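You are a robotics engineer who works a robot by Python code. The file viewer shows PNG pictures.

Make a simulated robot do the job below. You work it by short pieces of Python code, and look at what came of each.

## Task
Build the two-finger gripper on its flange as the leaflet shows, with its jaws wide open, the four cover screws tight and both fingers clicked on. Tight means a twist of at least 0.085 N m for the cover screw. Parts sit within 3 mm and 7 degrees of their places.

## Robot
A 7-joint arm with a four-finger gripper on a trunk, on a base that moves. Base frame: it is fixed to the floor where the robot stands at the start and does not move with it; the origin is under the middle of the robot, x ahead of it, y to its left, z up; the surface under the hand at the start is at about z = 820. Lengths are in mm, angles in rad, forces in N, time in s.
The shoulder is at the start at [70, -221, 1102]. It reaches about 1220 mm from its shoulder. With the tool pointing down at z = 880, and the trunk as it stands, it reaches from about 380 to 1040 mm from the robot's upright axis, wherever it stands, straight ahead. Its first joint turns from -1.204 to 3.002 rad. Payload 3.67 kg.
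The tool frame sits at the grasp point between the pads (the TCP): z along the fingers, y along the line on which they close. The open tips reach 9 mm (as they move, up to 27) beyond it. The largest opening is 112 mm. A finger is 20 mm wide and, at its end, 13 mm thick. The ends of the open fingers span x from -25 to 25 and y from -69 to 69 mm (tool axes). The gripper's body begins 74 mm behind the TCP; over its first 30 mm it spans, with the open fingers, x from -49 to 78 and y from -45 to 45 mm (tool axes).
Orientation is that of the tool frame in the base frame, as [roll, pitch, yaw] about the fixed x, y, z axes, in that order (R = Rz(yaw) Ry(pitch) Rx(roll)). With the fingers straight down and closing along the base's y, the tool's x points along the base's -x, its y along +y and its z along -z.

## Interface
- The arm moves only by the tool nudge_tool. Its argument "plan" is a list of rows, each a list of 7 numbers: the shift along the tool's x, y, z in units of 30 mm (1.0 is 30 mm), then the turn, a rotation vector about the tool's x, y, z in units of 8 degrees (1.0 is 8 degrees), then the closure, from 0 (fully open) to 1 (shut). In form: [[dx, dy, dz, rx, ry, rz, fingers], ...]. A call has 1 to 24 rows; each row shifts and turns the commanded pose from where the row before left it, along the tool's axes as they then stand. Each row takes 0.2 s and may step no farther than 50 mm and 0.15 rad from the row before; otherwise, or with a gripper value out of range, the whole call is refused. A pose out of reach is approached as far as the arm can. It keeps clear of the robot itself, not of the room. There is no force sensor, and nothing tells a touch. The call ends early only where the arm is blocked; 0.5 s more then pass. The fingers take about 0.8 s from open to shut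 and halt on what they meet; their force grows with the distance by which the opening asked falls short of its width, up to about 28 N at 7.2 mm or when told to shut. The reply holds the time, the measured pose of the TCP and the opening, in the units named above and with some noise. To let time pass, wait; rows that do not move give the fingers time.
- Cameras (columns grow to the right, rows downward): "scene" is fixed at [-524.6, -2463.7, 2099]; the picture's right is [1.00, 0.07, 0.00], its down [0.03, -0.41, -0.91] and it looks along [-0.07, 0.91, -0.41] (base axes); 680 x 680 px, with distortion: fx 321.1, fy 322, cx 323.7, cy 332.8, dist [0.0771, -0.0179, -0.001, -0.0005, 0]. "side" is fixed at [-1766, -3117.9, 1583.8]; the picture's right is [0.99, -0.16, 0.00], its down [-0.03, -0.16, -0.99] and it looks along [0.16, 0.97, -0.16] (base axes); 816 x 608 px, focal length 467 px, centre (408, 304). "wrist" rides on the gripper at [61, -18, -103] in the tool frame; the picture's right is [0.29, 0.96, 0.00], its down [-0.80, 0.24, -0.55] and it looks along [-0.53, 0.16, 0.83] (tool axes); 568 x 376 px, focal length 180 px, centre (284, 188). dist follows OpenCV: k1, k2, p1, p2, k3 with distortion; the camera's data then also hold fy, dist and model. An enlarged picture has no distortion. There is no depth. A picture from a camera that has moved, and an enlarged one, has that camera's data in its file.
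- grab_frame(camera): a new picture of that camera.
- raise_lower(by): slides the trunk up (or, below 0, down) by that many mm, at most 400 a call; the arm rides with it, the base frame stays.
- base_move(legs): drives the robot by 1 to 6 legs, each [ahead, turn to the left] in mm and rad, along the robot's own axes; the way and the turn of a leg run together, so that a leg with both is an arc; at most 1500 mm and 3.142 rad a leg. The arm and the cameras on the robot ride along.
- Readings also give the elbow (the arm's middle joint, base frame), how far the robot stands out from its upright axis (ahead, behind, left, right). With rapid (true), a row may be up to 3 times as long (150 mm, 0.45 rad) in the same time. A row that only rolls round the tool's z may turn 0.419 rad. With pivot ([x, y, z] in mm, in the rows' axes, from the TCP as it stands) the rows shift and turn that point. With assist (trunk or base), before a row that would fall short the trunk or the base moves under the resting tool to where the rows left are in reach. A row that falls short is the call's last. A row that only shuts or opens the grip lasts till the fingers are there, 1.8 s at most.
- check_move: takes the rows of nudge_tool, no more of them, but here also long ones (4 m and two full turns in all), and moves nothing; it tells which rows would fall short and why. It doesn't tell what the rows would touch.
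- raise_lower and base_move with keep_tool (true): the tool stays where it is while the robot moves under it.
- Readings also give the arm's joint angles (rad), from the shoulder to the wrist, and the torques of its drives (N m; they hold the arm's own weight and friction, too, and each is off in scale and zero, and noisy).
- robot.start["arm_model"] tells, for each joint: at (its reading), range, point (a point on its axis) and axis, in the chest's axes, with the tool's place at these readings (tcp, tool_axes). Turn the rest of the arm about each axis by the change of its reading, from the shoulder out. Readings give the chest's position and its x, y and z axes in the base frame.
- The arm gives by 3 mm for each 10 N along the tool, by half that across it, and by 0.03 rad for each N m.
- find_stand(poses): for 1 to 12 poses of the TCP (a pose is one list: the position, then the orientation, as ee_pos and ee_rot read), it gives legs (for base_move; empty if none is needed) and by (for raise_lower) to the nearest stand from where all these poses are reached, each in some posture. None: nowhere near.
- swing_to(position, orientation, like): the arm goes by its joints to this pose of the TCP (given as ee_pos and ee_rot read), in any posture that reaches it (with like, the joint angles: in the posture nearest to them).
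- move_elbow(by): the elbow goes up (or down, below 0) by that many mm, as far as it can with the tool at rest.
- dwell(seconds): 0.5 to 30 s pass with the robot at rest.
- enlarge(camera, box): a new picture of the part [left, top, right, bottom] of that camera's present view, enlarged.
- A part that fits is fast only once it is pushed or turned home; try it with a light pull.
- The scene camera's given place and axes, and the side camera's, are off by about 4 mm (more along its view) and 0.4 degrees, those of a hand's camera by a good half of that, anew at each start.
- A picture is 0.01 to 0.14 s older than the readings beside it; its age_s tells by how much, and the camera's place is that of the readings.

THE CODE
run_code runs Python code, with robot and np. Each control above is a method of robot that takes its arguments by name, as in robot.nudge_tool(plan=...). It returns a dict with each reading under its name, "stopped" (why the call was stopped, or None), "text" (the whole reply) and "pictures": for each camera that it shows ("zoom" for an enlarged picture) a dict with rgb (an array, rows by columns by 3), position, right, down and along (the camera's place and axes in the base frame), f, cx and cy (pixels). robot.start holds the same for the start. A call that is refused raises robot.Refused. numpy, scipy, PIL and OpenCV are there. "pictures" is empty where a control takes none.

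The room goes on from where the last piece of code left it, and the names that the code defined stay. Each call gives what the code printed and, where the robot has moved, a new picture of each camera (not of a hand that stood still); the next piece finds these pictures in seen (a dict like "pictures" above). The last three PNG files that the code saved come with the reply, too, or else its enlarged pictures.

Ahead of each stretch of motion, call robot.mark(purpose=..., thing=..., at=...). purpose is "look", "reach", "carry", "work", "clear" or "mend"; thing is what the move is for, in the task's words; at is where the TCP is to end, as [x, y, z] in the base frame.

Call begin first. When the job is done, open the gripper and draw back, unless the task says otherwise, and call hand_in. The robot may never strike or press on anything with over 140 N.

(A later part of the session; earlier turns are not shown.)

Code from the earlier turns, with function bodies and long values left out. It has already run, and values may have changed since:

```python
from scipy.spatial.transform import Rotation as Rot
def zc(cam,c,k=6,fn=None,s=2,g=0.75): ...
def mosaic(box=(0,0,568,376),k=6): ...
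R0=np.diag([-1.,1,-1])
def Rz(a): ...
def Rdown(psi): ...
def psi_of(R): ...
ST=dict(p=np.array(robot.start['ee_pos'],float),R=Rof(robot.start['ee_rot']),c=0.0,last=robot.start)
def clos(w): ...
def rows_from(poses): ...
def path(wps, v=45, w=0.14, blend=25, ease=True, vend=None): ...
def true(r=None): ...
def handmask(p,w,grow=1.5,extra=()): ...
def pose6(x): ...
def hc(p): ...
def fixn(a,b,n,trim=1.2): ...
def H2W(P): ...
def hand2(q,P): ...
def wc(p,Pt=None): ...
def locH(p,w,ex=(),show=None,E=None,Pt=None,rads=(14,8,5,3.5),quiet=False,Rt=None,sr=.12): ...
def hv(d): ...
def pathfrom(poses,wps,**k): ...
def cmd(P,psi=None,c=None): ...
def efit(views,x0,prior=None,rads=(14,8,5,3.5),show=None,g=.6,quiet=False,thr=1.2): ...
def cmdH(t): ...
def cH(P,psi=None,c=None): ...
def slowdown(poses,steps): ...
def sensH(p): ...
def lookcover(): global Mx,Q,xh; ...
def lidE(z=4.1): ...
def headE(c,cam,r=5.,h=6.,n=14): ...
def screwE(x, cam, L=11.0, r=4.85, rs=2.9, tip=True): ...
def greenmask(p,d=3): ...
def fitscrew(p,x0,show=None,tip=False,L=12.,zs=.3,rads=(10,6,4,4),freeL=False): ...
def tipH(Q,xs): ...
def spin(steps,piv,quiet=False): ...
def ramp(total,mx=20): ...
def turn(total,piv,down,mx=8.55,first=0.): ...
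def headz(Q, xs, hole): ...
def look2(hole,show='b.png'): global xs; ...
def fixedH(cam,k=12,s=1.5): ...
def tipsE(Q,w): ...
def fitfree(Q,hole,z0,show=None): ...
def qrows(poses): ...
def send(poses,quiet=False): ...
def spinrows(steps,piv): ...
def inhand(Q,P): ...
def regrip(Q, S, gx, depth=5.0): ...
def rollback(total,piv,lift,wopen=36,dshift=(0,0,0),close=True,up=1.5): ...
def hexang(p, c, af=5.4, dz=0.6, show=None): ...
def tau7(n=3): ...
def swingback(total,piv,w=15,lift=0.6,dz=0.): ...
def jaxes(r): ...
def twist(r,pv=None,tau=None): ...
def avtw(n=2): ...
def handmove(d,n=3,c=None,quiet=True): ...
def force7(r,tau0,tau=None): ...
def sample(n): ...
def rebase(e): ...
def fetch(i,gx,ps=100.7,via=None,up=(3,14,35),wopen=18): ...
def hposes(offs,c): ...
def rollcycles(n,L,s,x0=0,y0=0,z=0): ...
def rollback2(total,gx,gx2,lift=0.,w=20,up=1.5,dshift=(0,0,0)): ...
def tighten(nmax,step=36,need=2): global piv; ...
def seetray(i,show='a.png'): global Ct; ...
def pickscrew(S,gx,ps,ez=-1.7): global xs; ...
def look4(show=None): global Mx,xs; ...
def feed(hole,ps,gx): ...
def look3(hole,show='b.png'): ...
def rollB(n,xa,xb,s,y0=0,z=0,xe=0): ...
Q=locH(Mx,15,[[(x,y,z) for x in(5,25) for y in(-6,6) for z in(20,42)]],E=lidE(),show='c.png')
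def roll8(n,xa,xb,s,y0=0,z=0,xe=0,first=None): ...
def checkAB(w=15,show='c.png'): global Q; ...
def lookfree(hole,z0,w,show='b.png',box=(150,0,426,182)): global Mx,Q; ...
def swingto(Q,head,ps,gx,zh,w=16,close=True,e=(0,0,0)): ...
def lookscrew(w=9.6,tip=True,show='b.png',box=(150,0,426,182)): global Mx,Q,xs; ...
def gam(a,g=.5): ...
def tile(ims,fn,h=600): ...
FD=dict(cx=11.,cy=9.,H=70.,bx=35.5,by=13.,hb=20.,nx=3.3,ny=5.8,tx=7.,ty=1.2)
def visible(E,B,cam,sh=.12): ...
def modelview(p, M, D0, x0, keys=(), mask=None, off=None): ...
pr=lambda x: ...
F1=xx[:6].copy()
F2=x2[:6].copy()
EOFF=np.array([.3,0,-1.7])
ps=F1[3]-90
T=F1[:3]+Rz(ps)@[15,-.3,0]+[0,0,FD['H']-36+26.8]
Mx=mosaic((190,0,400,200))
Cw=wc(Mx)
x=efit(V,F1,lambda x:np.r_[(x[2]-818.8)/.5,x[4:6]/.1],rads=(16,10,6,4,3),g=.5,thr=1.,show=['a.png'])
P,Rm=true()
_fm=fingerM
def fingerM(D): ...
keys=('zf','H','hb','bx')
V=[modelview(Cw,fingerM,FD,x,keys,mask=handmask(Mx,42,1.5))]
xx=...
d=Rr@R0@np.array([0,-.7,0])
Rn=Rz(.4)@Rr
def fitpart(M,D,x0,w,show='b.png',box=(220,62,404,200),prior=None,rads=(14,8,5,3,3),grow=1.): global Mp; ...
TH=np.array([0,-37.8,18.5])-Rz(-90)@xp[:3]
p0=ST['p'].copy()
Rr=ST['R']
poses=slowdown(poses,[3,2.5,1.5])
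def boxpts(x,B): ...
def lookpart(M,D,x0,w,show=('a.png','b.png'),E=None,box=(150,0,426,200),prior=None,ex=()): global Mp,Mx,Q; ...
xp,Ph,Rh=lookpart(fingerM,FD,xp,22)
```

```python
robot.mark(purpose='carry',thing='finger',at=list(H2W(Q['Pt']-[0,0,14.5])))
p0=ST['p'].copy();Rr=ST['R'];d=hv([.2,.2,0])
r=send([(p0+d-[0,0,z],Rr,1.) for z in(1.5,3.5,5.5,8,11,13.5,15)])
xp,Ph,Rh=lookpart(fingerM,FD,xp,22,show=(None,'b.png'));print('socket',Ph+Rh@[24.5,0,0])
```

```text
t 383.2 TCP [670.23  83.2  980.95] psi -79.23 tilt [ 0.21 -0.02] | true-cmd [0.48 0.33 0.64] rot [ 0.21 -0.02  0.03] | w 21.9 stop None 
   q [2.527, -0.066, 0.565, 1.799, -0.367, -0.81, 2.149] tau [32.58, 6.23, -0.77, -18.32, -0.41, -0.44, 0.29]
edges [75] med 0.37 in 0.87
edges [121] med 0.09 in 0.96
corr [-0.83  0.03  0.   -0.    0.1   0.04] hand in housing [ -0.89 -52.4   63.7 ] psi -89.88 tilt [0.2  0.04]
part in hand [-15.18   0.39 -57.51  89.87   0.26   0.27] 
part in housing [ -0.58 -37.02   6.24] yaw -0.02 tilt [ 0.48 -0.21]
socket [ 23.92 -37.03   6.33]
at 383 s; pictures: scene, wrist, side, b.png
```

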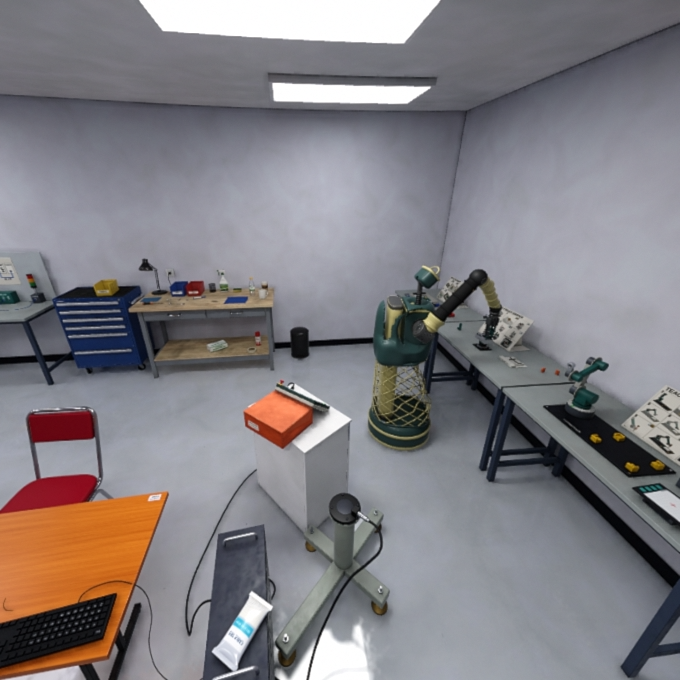

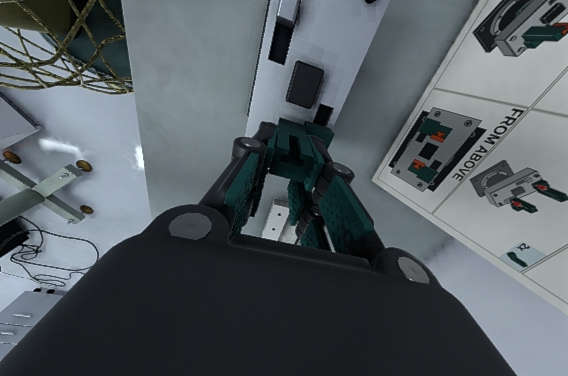

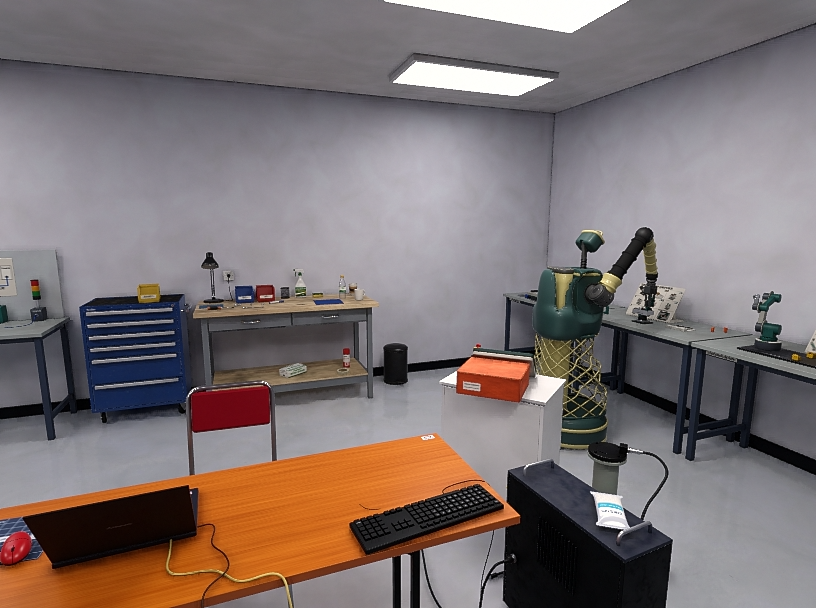

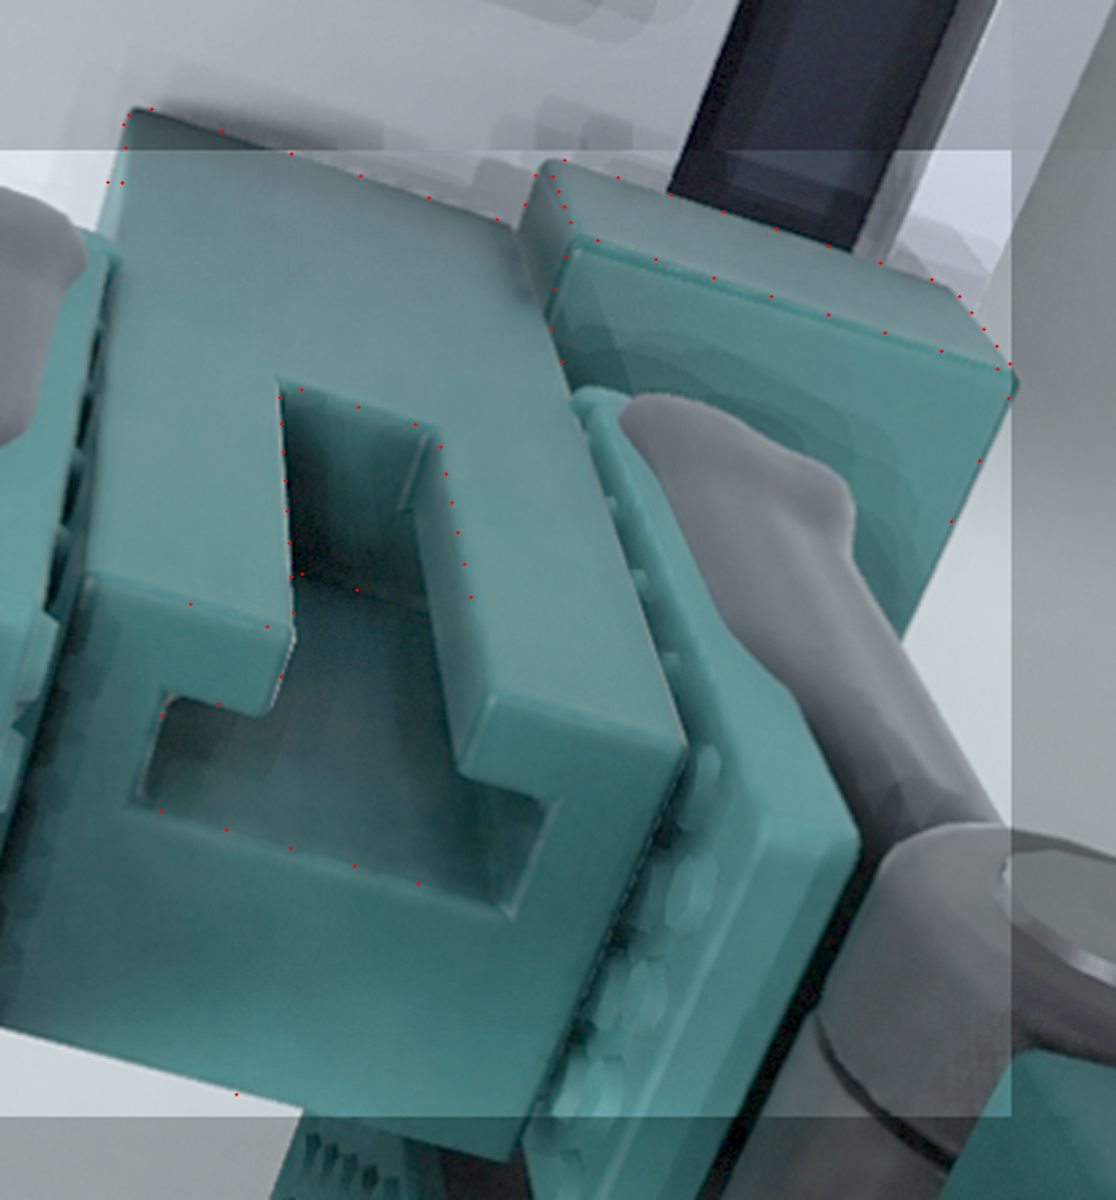

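```python
robot.mark(purpose='work',thing='finger',at=list(H2W(Q['Pt']-[0,0,2])))
p0=ST['p'].copy();Rr=ST['R'];d=hv([.2,-.8,0])
r=send([(p0+d*f-[0,0,z],Rr,1.) for f,z in((.6,1.5),(1,3),(1,4))])
xp,Ph,Rh=lookpart(fingerM,FD,xp,22,show=(None,'b.png'));print('socket',Ph+Rh@[24.5,0,0])
```

```text
t 384.0 TCP [669.95  81.55 980.52] psi -79.19 tilt [ 0.33 -0.22] | true-cmd [-0.27 -0.49  4.1 ] rot [ 0.33 -0.22  0.07] | w 21.9 stop None 
   q [2.527, -0.066, 0.564, 1.801, -0.367, -0.803, 2.147] tau [27.91, 3.41, -0.54, -14.83, -0.13, 0.12, 0.29]
edges [73] med 0.42 in 0.84
edges [119] med 0.09 in 0.98
corr [-0.62  1.05  0.4   0.13  0.06  0.04] hand in housing [ -1.21 -52.72  63.54] psi -89.86 tilt [ 0.42 -0.21]
part in hand [-15.18   0.39 -57.47  89.85   0.27   0.27] 
part in housing [ -0.65 -37.13   6.19] yaw -0.01 tilt [ 0.68 -0.48]
socket [ 23.85 -37.13   6.39]
at 384 s; pictures: scene, wrist, side, b.png
```

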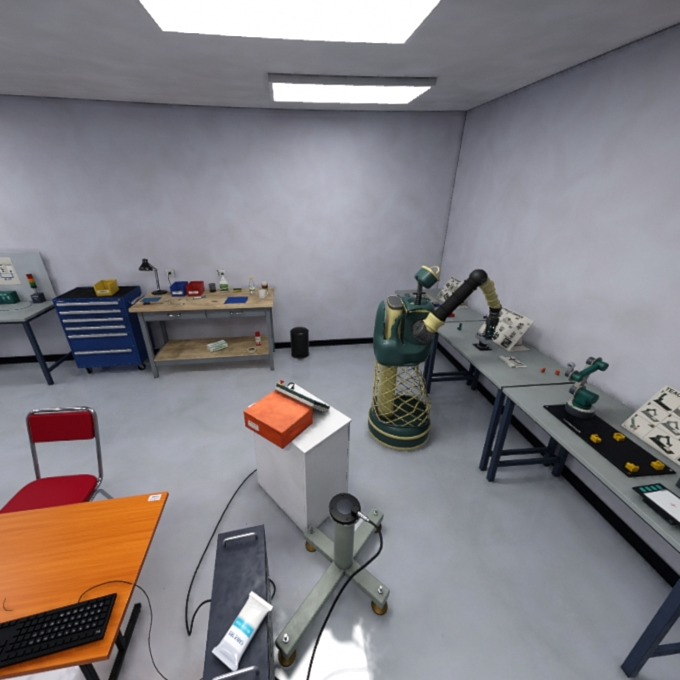

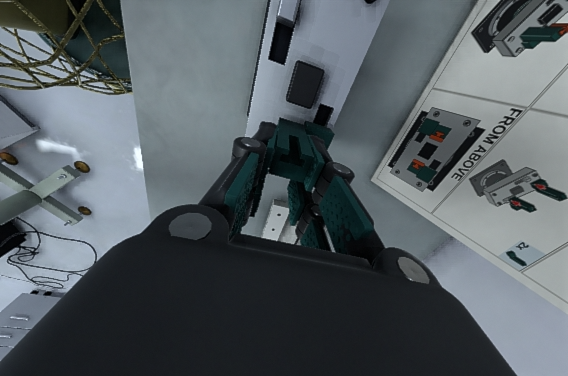

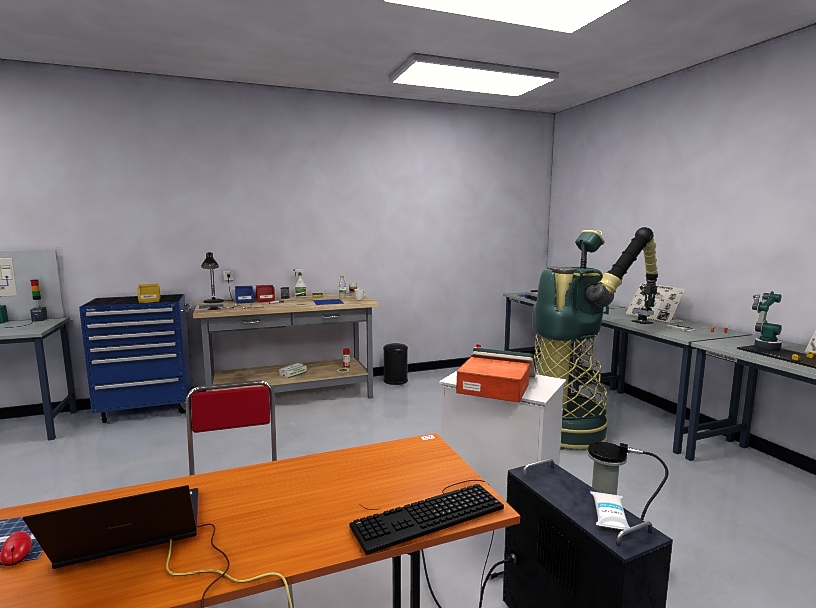

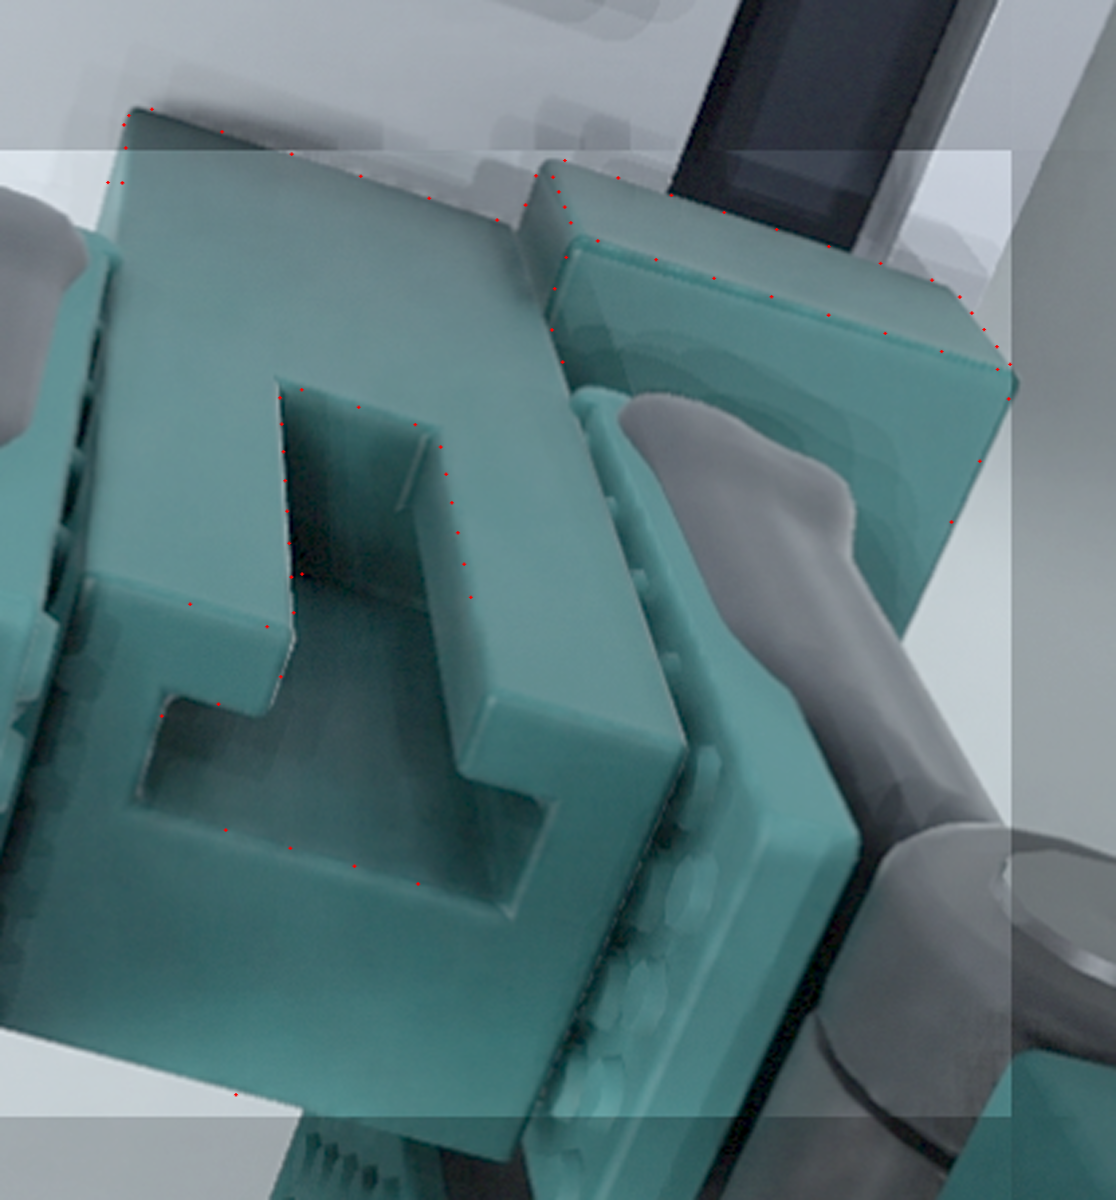

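```python
p0=ST['p'].copy();Rr=ST['R']
r=send([(p0+[0,0,z],Rr,1.) for z in(3,6,8.1)])
xp,Ph,Rh=lookpart(fingerM,FD,xp,22,show=(None,None));print('socket',Ph+Rh@[24.5,0,0])
```

```text
t 385.0 TCP [671.8   81.42 980.87] psi -79.16 tilt [-0.1   0.24] | true-cmd [ 1.58 -0.62 -3.65] rot [-0.1   0.24  0.1 ] | w 21.9 stop None 
   q [2.525, -0.063, 0.567, 1.796, -0.374, -0.822, 2.152] tau [37.58, 7.92, 1.07, -22.02, -0.09, -0.1, 0.29]
edges [73] med 0.4 in 0.85
edges [117] med 0.12 in 0.98
corr [-1.06  0.58  0.79  0.08  0.1   0.03] hand in housing [  0.06 -53.76  64.32] psi -89.83 tilt [0.02 0.36]
part in hand [-15.23   0.37 -57.16  89.87   0.29   0.19] 
part in housing [  0.03 -38.5    7.17] yaw 0.03 tilt [0.22 0.07]
socket [ 24.53 -38.49   7.14]
at 385 s; pictures: scene, wrist, side, 1817_zoom.png, 1818_zoom.png, 1819_zoom.png
```

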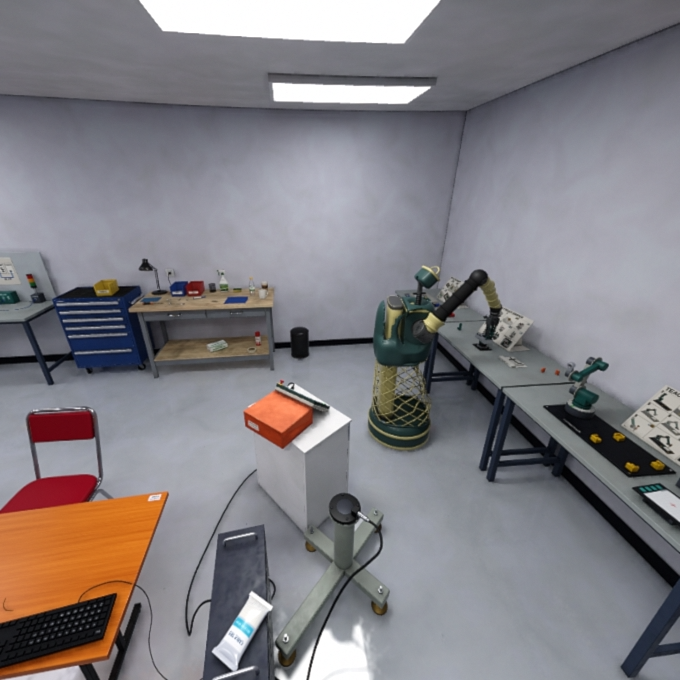

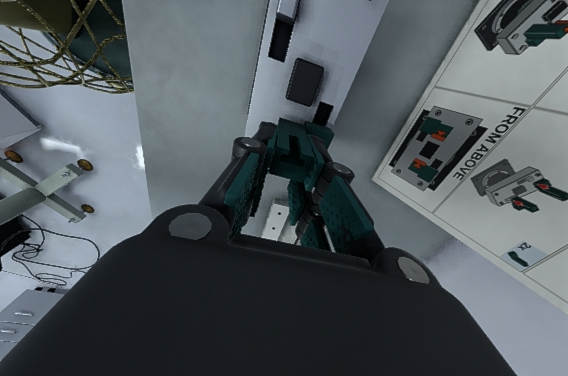

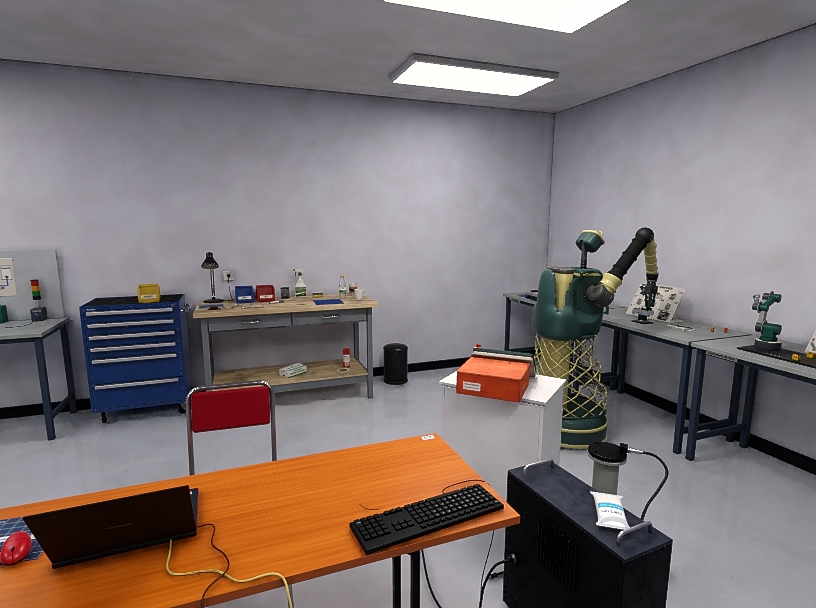

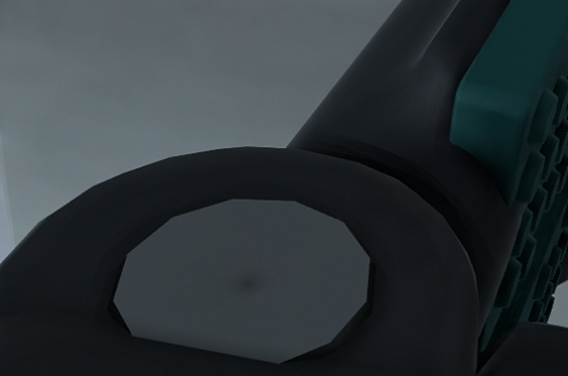

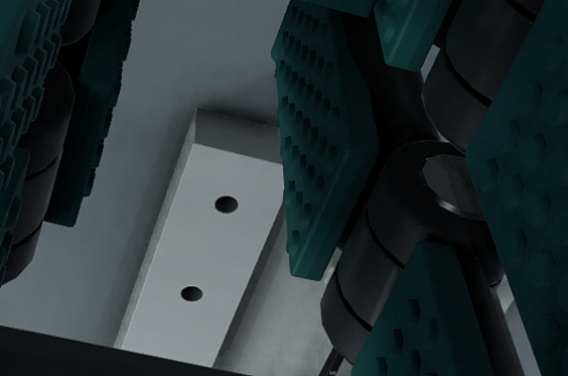

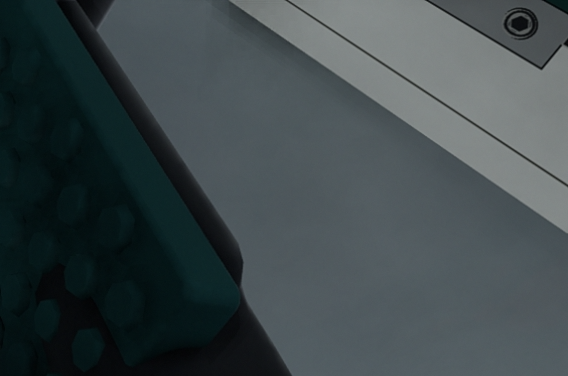

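```python
p0=ST['p'].copy();Rr=ST['R']
r=send([(p0+[0,0,z],Rr,1.) for z in(1.2,2.1)])
xp,Ph,Rh=lookpart(fingerM,FD,xp,22,show=(None,'b.png'));print('socket',Ph+Rh@[24.5,0,0])
```

```text
t 385.5 TCP [672.05  82.32 981.32] psi -79.18 tilt [-0.07  0.48] | true-cmd [ 1.83  0.28 -5.29] rot [-0.07  0.48  0.08] | w 21.9 stop None 
   q [2.524, -0.063, 0.569, 1.792, -0.37, -0.826, 2.15] tau [42.27, 9.25, 1.81, -25.12, -0.23, -0.13, 0.18]
edges [75] med 0.4 in 0.83
edges [117] med 0.09 in 0.97
corr [-1.16 -0.1   0.31 -0.01  0.12  0.03] hand in housing [  0.34 -53.74  64.38] psi -89.85 tilt [0.01 0.61]
part in hand [-15.17   0.39 -57.46  89.87   0.25   0.26] 
part in housing [  0.08 -38.56   6.92] yaw 0.02 tilt [0.28 0.36]
socket [ 24.58 -38.55   6.77]
at 386 s; pictures: scene, wrist, side, b.png
```

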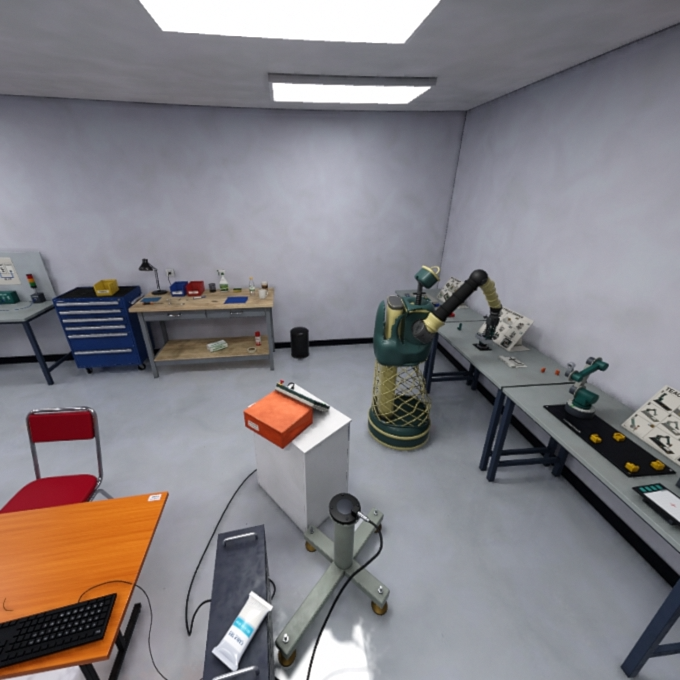

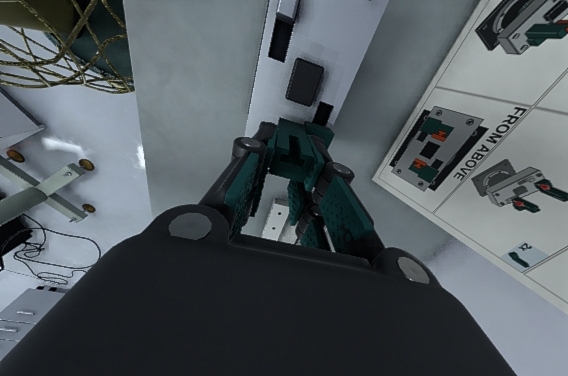

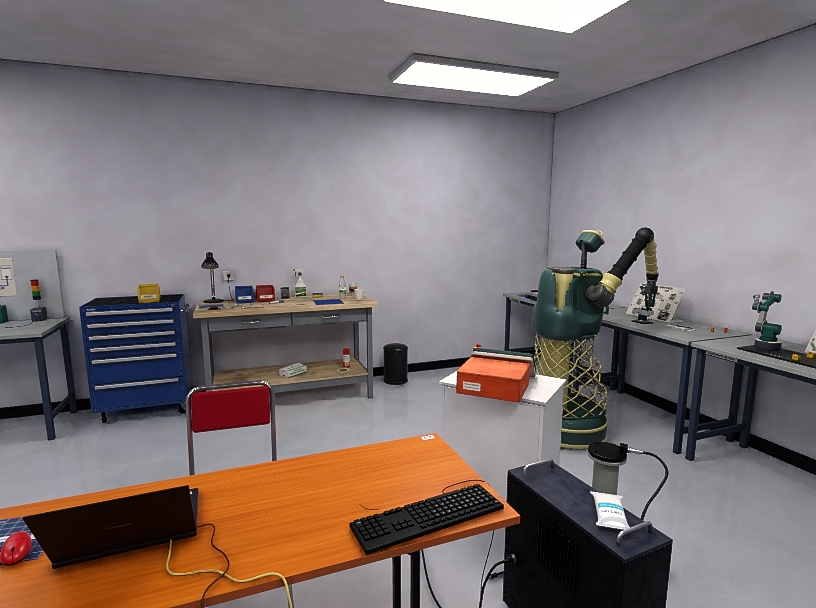

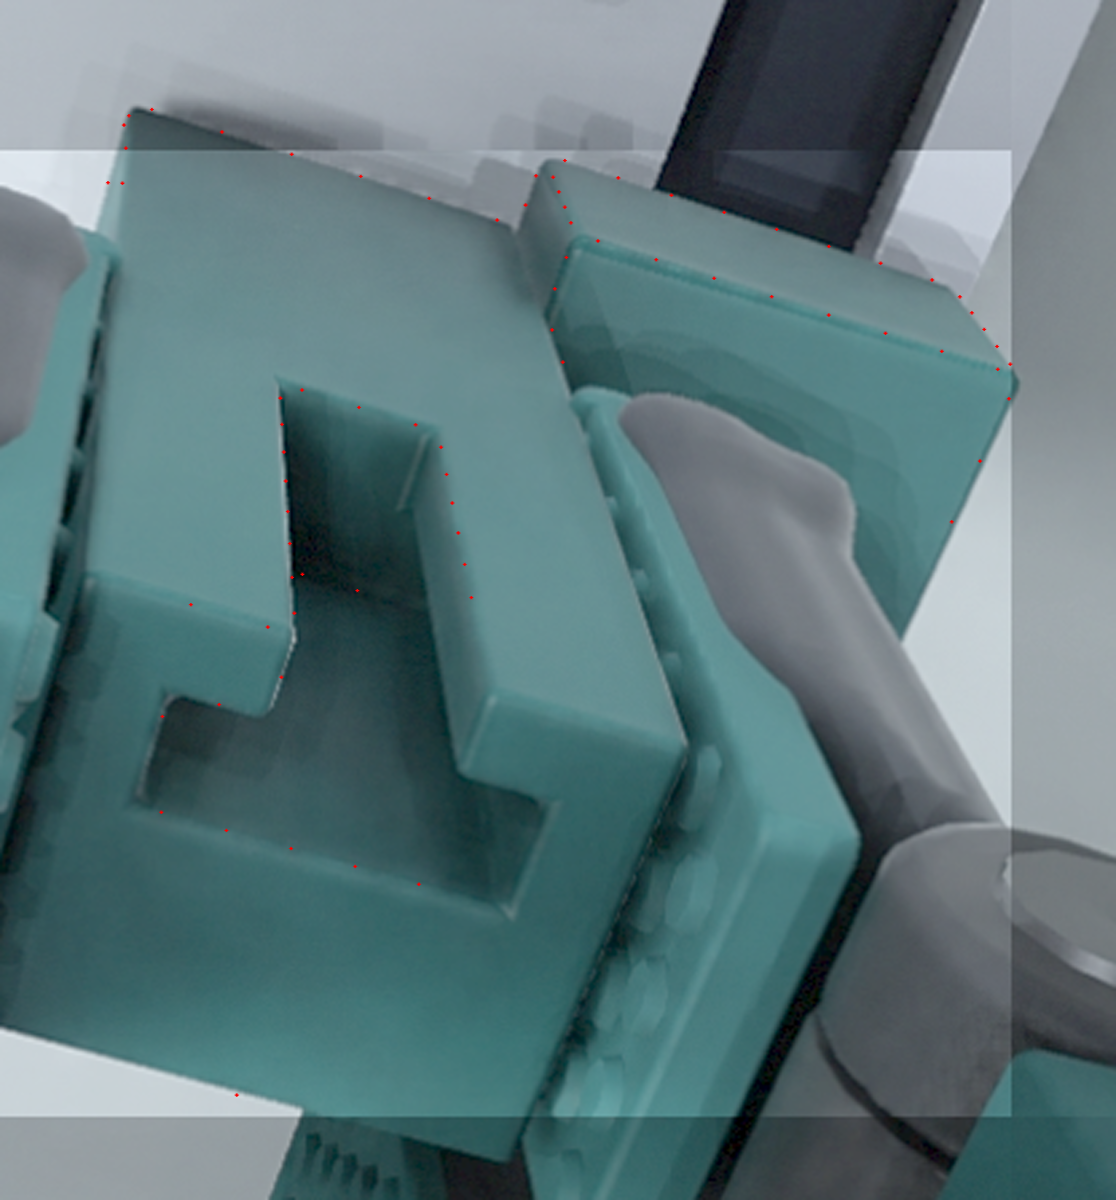

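```python
ps2=F2[3]-90;T2=F2[:3]+Rz(ps2)@[15,-.3,0]+[0,0,58.8];print(T2,ps2)
def chkw(wps):
    r=robot.check_move(plan=rows_from(wps));print(r['text'][:900]);print('---')
p0=ST['p'].copy();Rr=ST['R']
for ps in(ps2,ps2+90,ps2+180):
    T=F2[:3]+Rz(ps)@[15,-.3,0]+[0,0,58.8]
    chkw([(p0+[0,0,55],Rr,.6),(np.array([635,330,1030.]),Rdown((ps-79)/2),.6),(T+[0,0,60],Rdown(ps),.6),(T,Rdown(ps),.6)])
def pose_list(P,psi): return list(map(float,P))+list(map(float,Rot.from_matrix(Rdown(psi)).as_euler('xyz')))
print(robot.find_stand(poses=[pose_list(T2,ps2),pose_list(T2+[0,0,60],ps2)])['text'])
```

```text
[603.24 500.07 877.73] -1.429491275065331
would fall short: row 3, 4 (row 3: joint 2 at its end (1 is at the shoulder); short by 7.0 mm and 0.017 rad; no clear posture reaches the last pose from here; it does with the base 100.0 mm ahead and 0.0 to the left; it does with the tool turned by [0.192, 0.175, 0.0] rad about the base axes; with assist the robot looks for a place from which the rows are in reach)
---
would fall short: row 3, 4 (row 3: joint 2 at its end (1 is at the shoulder); short by 22.0 mm and 0.14 rad; no clear posture reaches the last pose from here; it does with the tool turned by [0.192, 0.175, 0.0] rad about the base axes; with assist the robot looks for a place from which the rows are in reach)
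---
would fall short: row 4 (row 4: joint 2 at its end (1 is at the shoulder); short by 50.0 mm and 0.0 rad; no clear posture reaches the last pose from here; it does with the base 100.0 mm ahead and 0.0 to the left and the trunk moved by -150.0; it does with the tool turned by [0.262, 0.0, 0.0] rad about the base axes; with assist the robot looks for a place from which the rows are in reach)
---
legs: [[0.0, -1.571], [-150.0, 0.0], [0.0, 1.571]]
by: 0.0
at 386 s; pictures: scene, wrist, side
```

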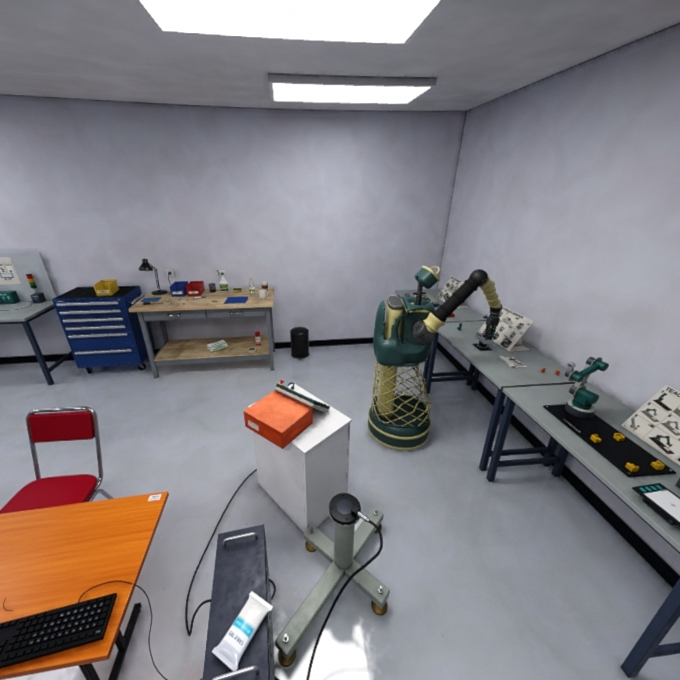

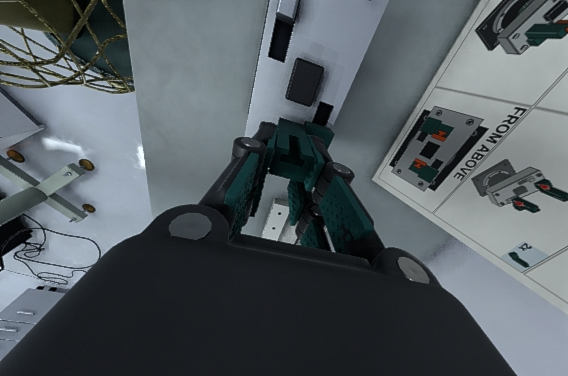

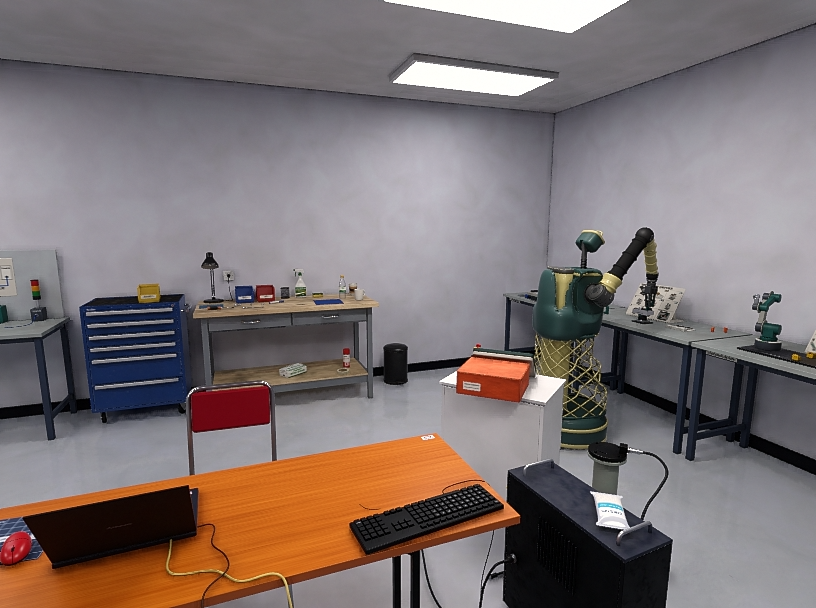

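```python
print(ST['last']['text'][:1200])
for th in(8,12,16):
    Ri=Rz(-th);print('turn',th)
    W=[(p0+[0,0,55],Rr,.6),(Ri@np.array([635,330,1030.]),Ri@Rdown(-40),.6),(Ri@(T2+[0,0,60]),Ri@Rdown(ps2),.6),(Ri@T2,Ri@Rdown(ps2),.6)]
    chkw(W)
```

```text
time_s: 385.5
ee_pos: [671.6, 81.3, 981.8]
ee_rot: [-3.133, -0.001, 1.76]
gripper_width: 21.9
joint angles: [2.524, -0.063, 0.569, 1.792, -0.37, -0.826, 2.15]
joint torques: [42.27, 9.25, 1.81, -25.12, -0.23, -0.13, 0.18]
elbow: [397.0, -170.9, 1508.4]
joints allow a turn about the tool's z of: [0.873, -5.76]
trunk travel left (down, up): [-550.0, 290.0]
robot x, y, heading: [-1.2, 2.2, 0.001]
stands out: [743.0, 280.0, 300.0, 300.0]
chest position: [2.2, 0.3, 1099.8]
chest axes: [[1.0, 0.0, -0.0008], [0.0, 1.0, -0.0001], [0.0008, 0.0001, 1.0]]
turn 8
every row is in reach
---
turn 12
every row is in reach
---
turn 16
every row is in reach
---
at 386 s; pictures: scene, wrist, side
```

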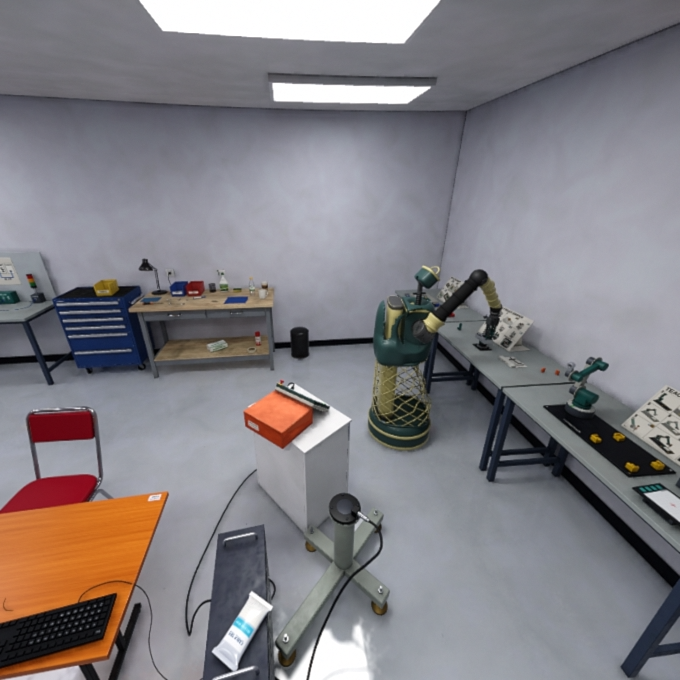

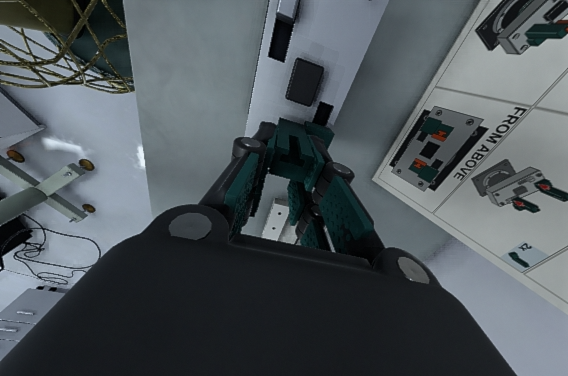

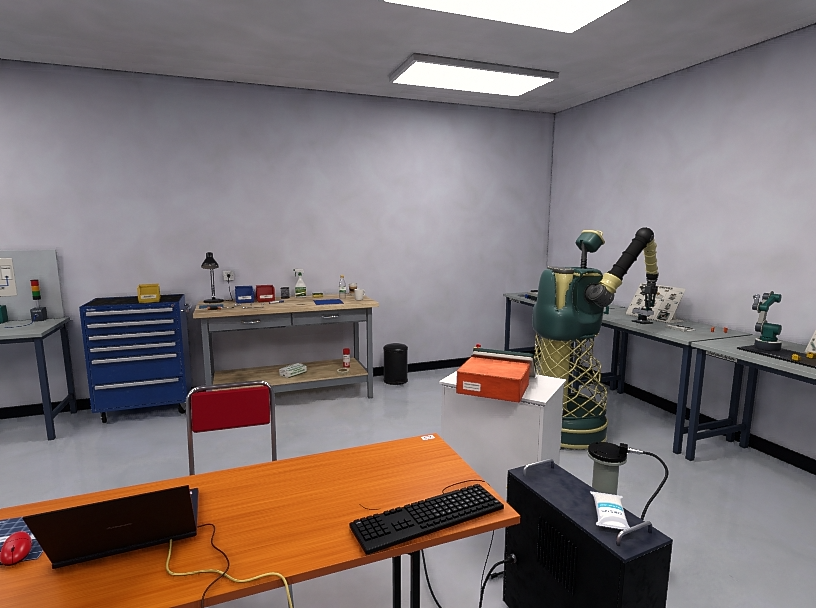

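```python
robot.mark(purpose='clear',thing='finger',at=list(true()[0]+[0,0,55]))
p0=ST['p'].copy();Rr=ST['R']
poses=[(p0-[0,0,2.5],Rr,1.),(p0-[0,0,4.2],Rr,1.),(p0-[0,0,4.2],Rr,clos(36))]+[(p0+[0,0,z],Rr,clos(40)) for z in(2,18,38,52)]
r=send(poses)
Mx=mosaic((150,0,426,200));MG1=Mx
Q=locH(Mx,40,boxpts(np.array([-15,.3,-115,90,0,0]),fingerM(FD)[1]),E=lidE(),rads=(20,14,8,5,3.5))
x=np.array([0,-38.3,4.7,0,0,0])
x=efit([modelview(Q,fingerM,FD,x,mask=handmask(Mx,40,1.))],x,lambda x:x[4:6]/1.,rads=(14,8,5,3,3),g=.5,thr=1.,show=['a.png']);print('finger in housing',x);G1=x
```

```text
t 387.6 TCP [ 671.26   81.38 1035.75] psi -79.24 tilt [0.04 0.12] | true-cmd [ 1.04 -0.67 -2.77] rot [0.04 0.12 0.02] | w 40.1 stop None 
   q [2.583, -0.031, 0.593, 1.77, -0.353, -0.909, 2.138] tau [35.52, 6.16, 1.08, -22.25, 0.0, -0.02, 0.2]
edges [171] med 0.32 in 0.9
corr [-1.09  0.18  0.24  0.03  0.15  0.04] hand in housing [ -0.6  -54.18 118.69] psi -89.90 tilt [0.09 0.26]
edges [133] med 0.52 in 0.84
finger in housing [ -0.28 -38.96   5.59  -0.16   0.16  -1.91]
at 388 s; pictures: scene, wrist, side, a.png
```

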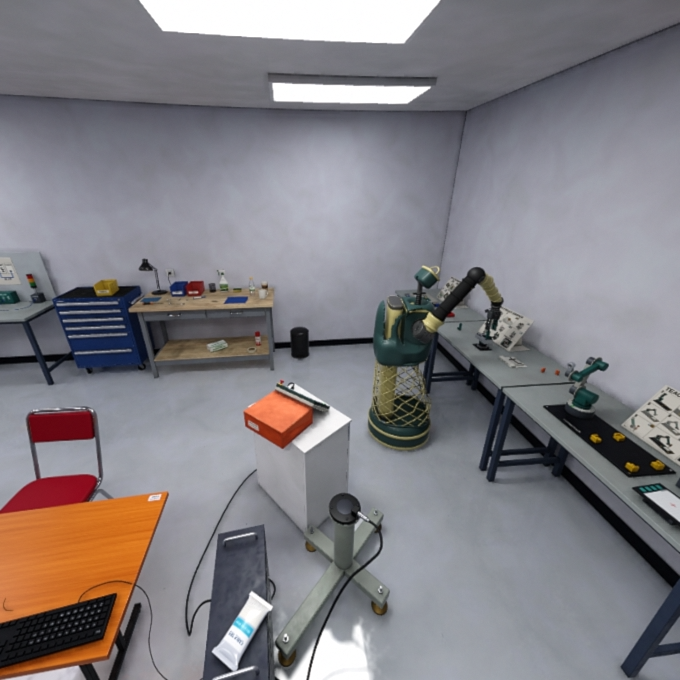

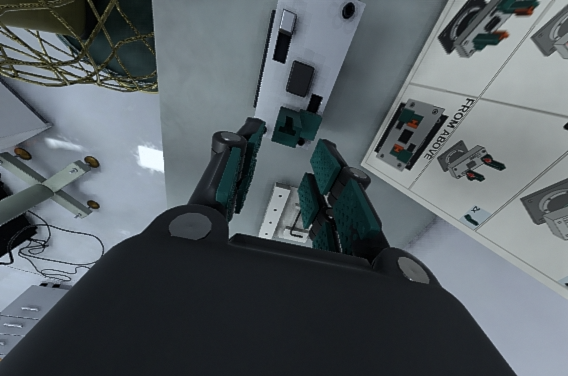

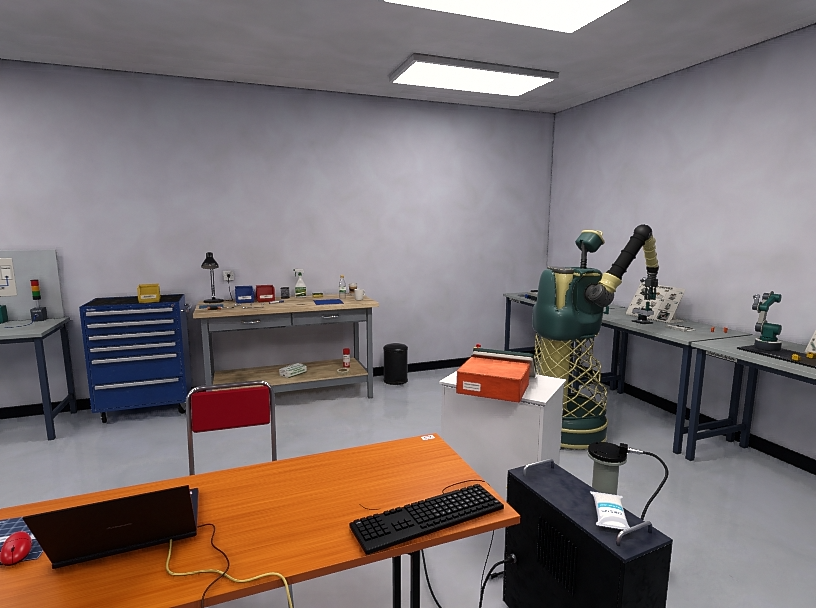

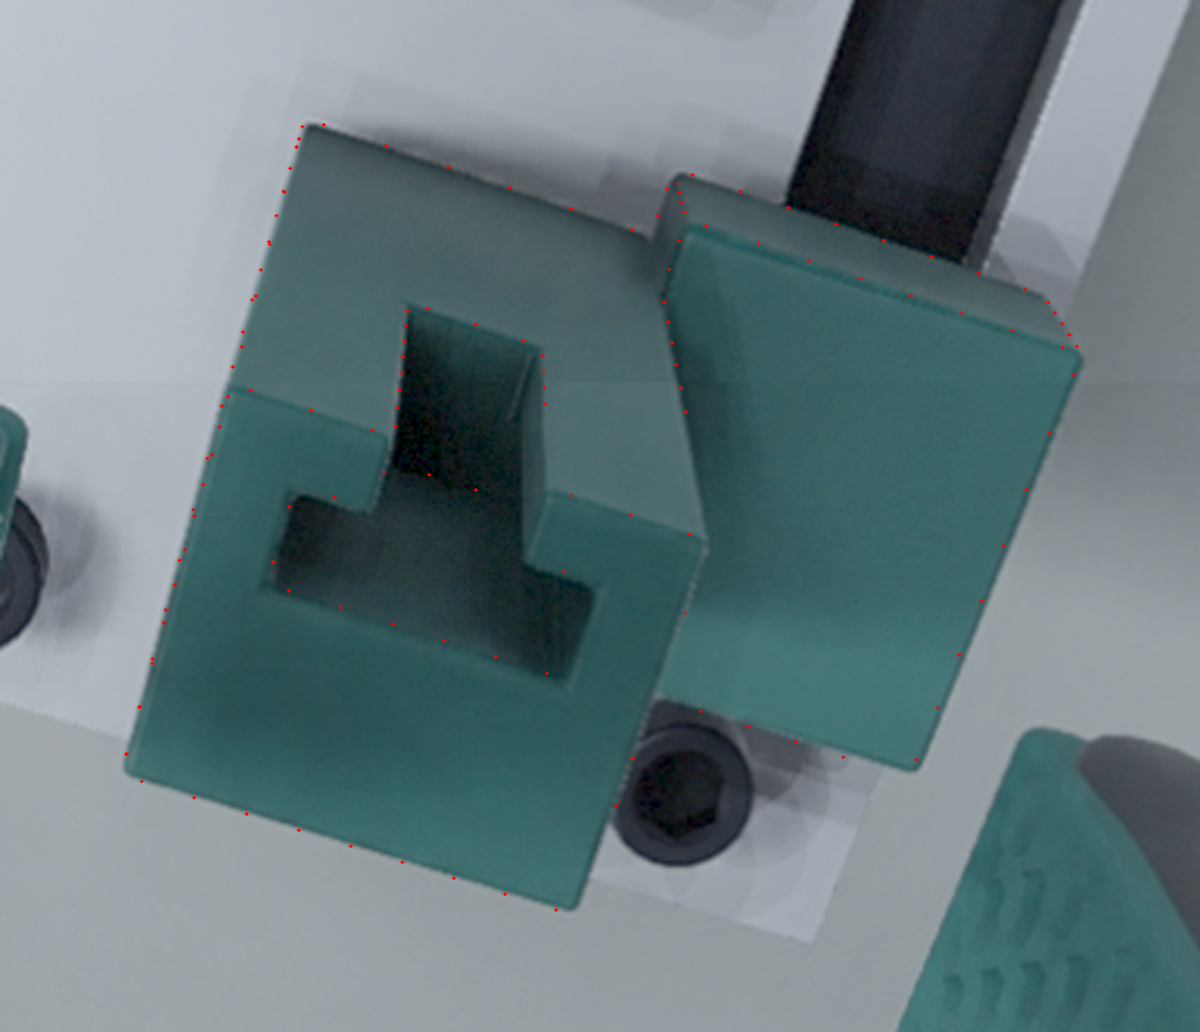

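```python
robot.mark(purpose='reach',thing='finger',at=list(T2))
r0=ST['last'];Pb,Rb=true()
r=robot.base_move(legs=[[0.,0.245]]);print(r['text'][:700])
ST['last']=r
P,Rm=true(r);print(P,psi_of(Rm))
h0=r0['robot x, y, heading'];h1=r['robot x, y, heading'];print(h0,h1)
dth=np.degrees(h1[2]-h0[2]);pc=np.r_[h1[:2],0]+Rz(dth)@(ST['p']-np.r_[h0[:2],0]);print('predicted cmd',pc,'true-pred',P-pc,'rot',np.degrees(Rot.from_matrix(Rm@(Rz(dth)@ST['R']).T).as_rotvec()))
Mx=mosaic((150,0,568,250));Cw=wc(Mx);print(Cw['position'])
```

```text
time_s: 389.1
ee_pos: [630.3, 244.1, 1036.2]
ee_rot: [-3.139, -0.001, 2.011]
gripper_width: 40.1
joint angles: [2.583, -0.033, 0.593, 1.77, -0.353, -0.911, 2.136]
joint torques: [34.81, 6.29, 0.88, -21.79, -0.05, -0.14, 0.13]
elbow: [405.2, -87.7, 1522.5]
trunk travel left (down, up): [-549.0, 291.0]
robot x, y, heading: [-1.2, -1.0, 0.248]
stands out: [740.0, 280.0, 300.0, 300.0]
chest position: [0.6, 0.9, 1100.7]
chest axes: [[0.969, 0.2471, -0.0001], [-0.2471, 0.969, -0.0002], [0.0, 0.0002, 1.0]]
[ 630.04  244.67 1036.05] -64.82770544318782
[-1.2, 2.2, 0.001] [-1.2, -1.0, 0.248]
predicted cmd [ 630.32  240.58 1038.52] true-pred [-0.28  4.09 -2.47] rot [-0.07  0.14  0.28]
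[ 589.42  290.61 1141.  ]
at 389 s; pictures: scene, wrist, side, 1892_zoom.png, 1893_zoom.png, 1894_zoom.png
```

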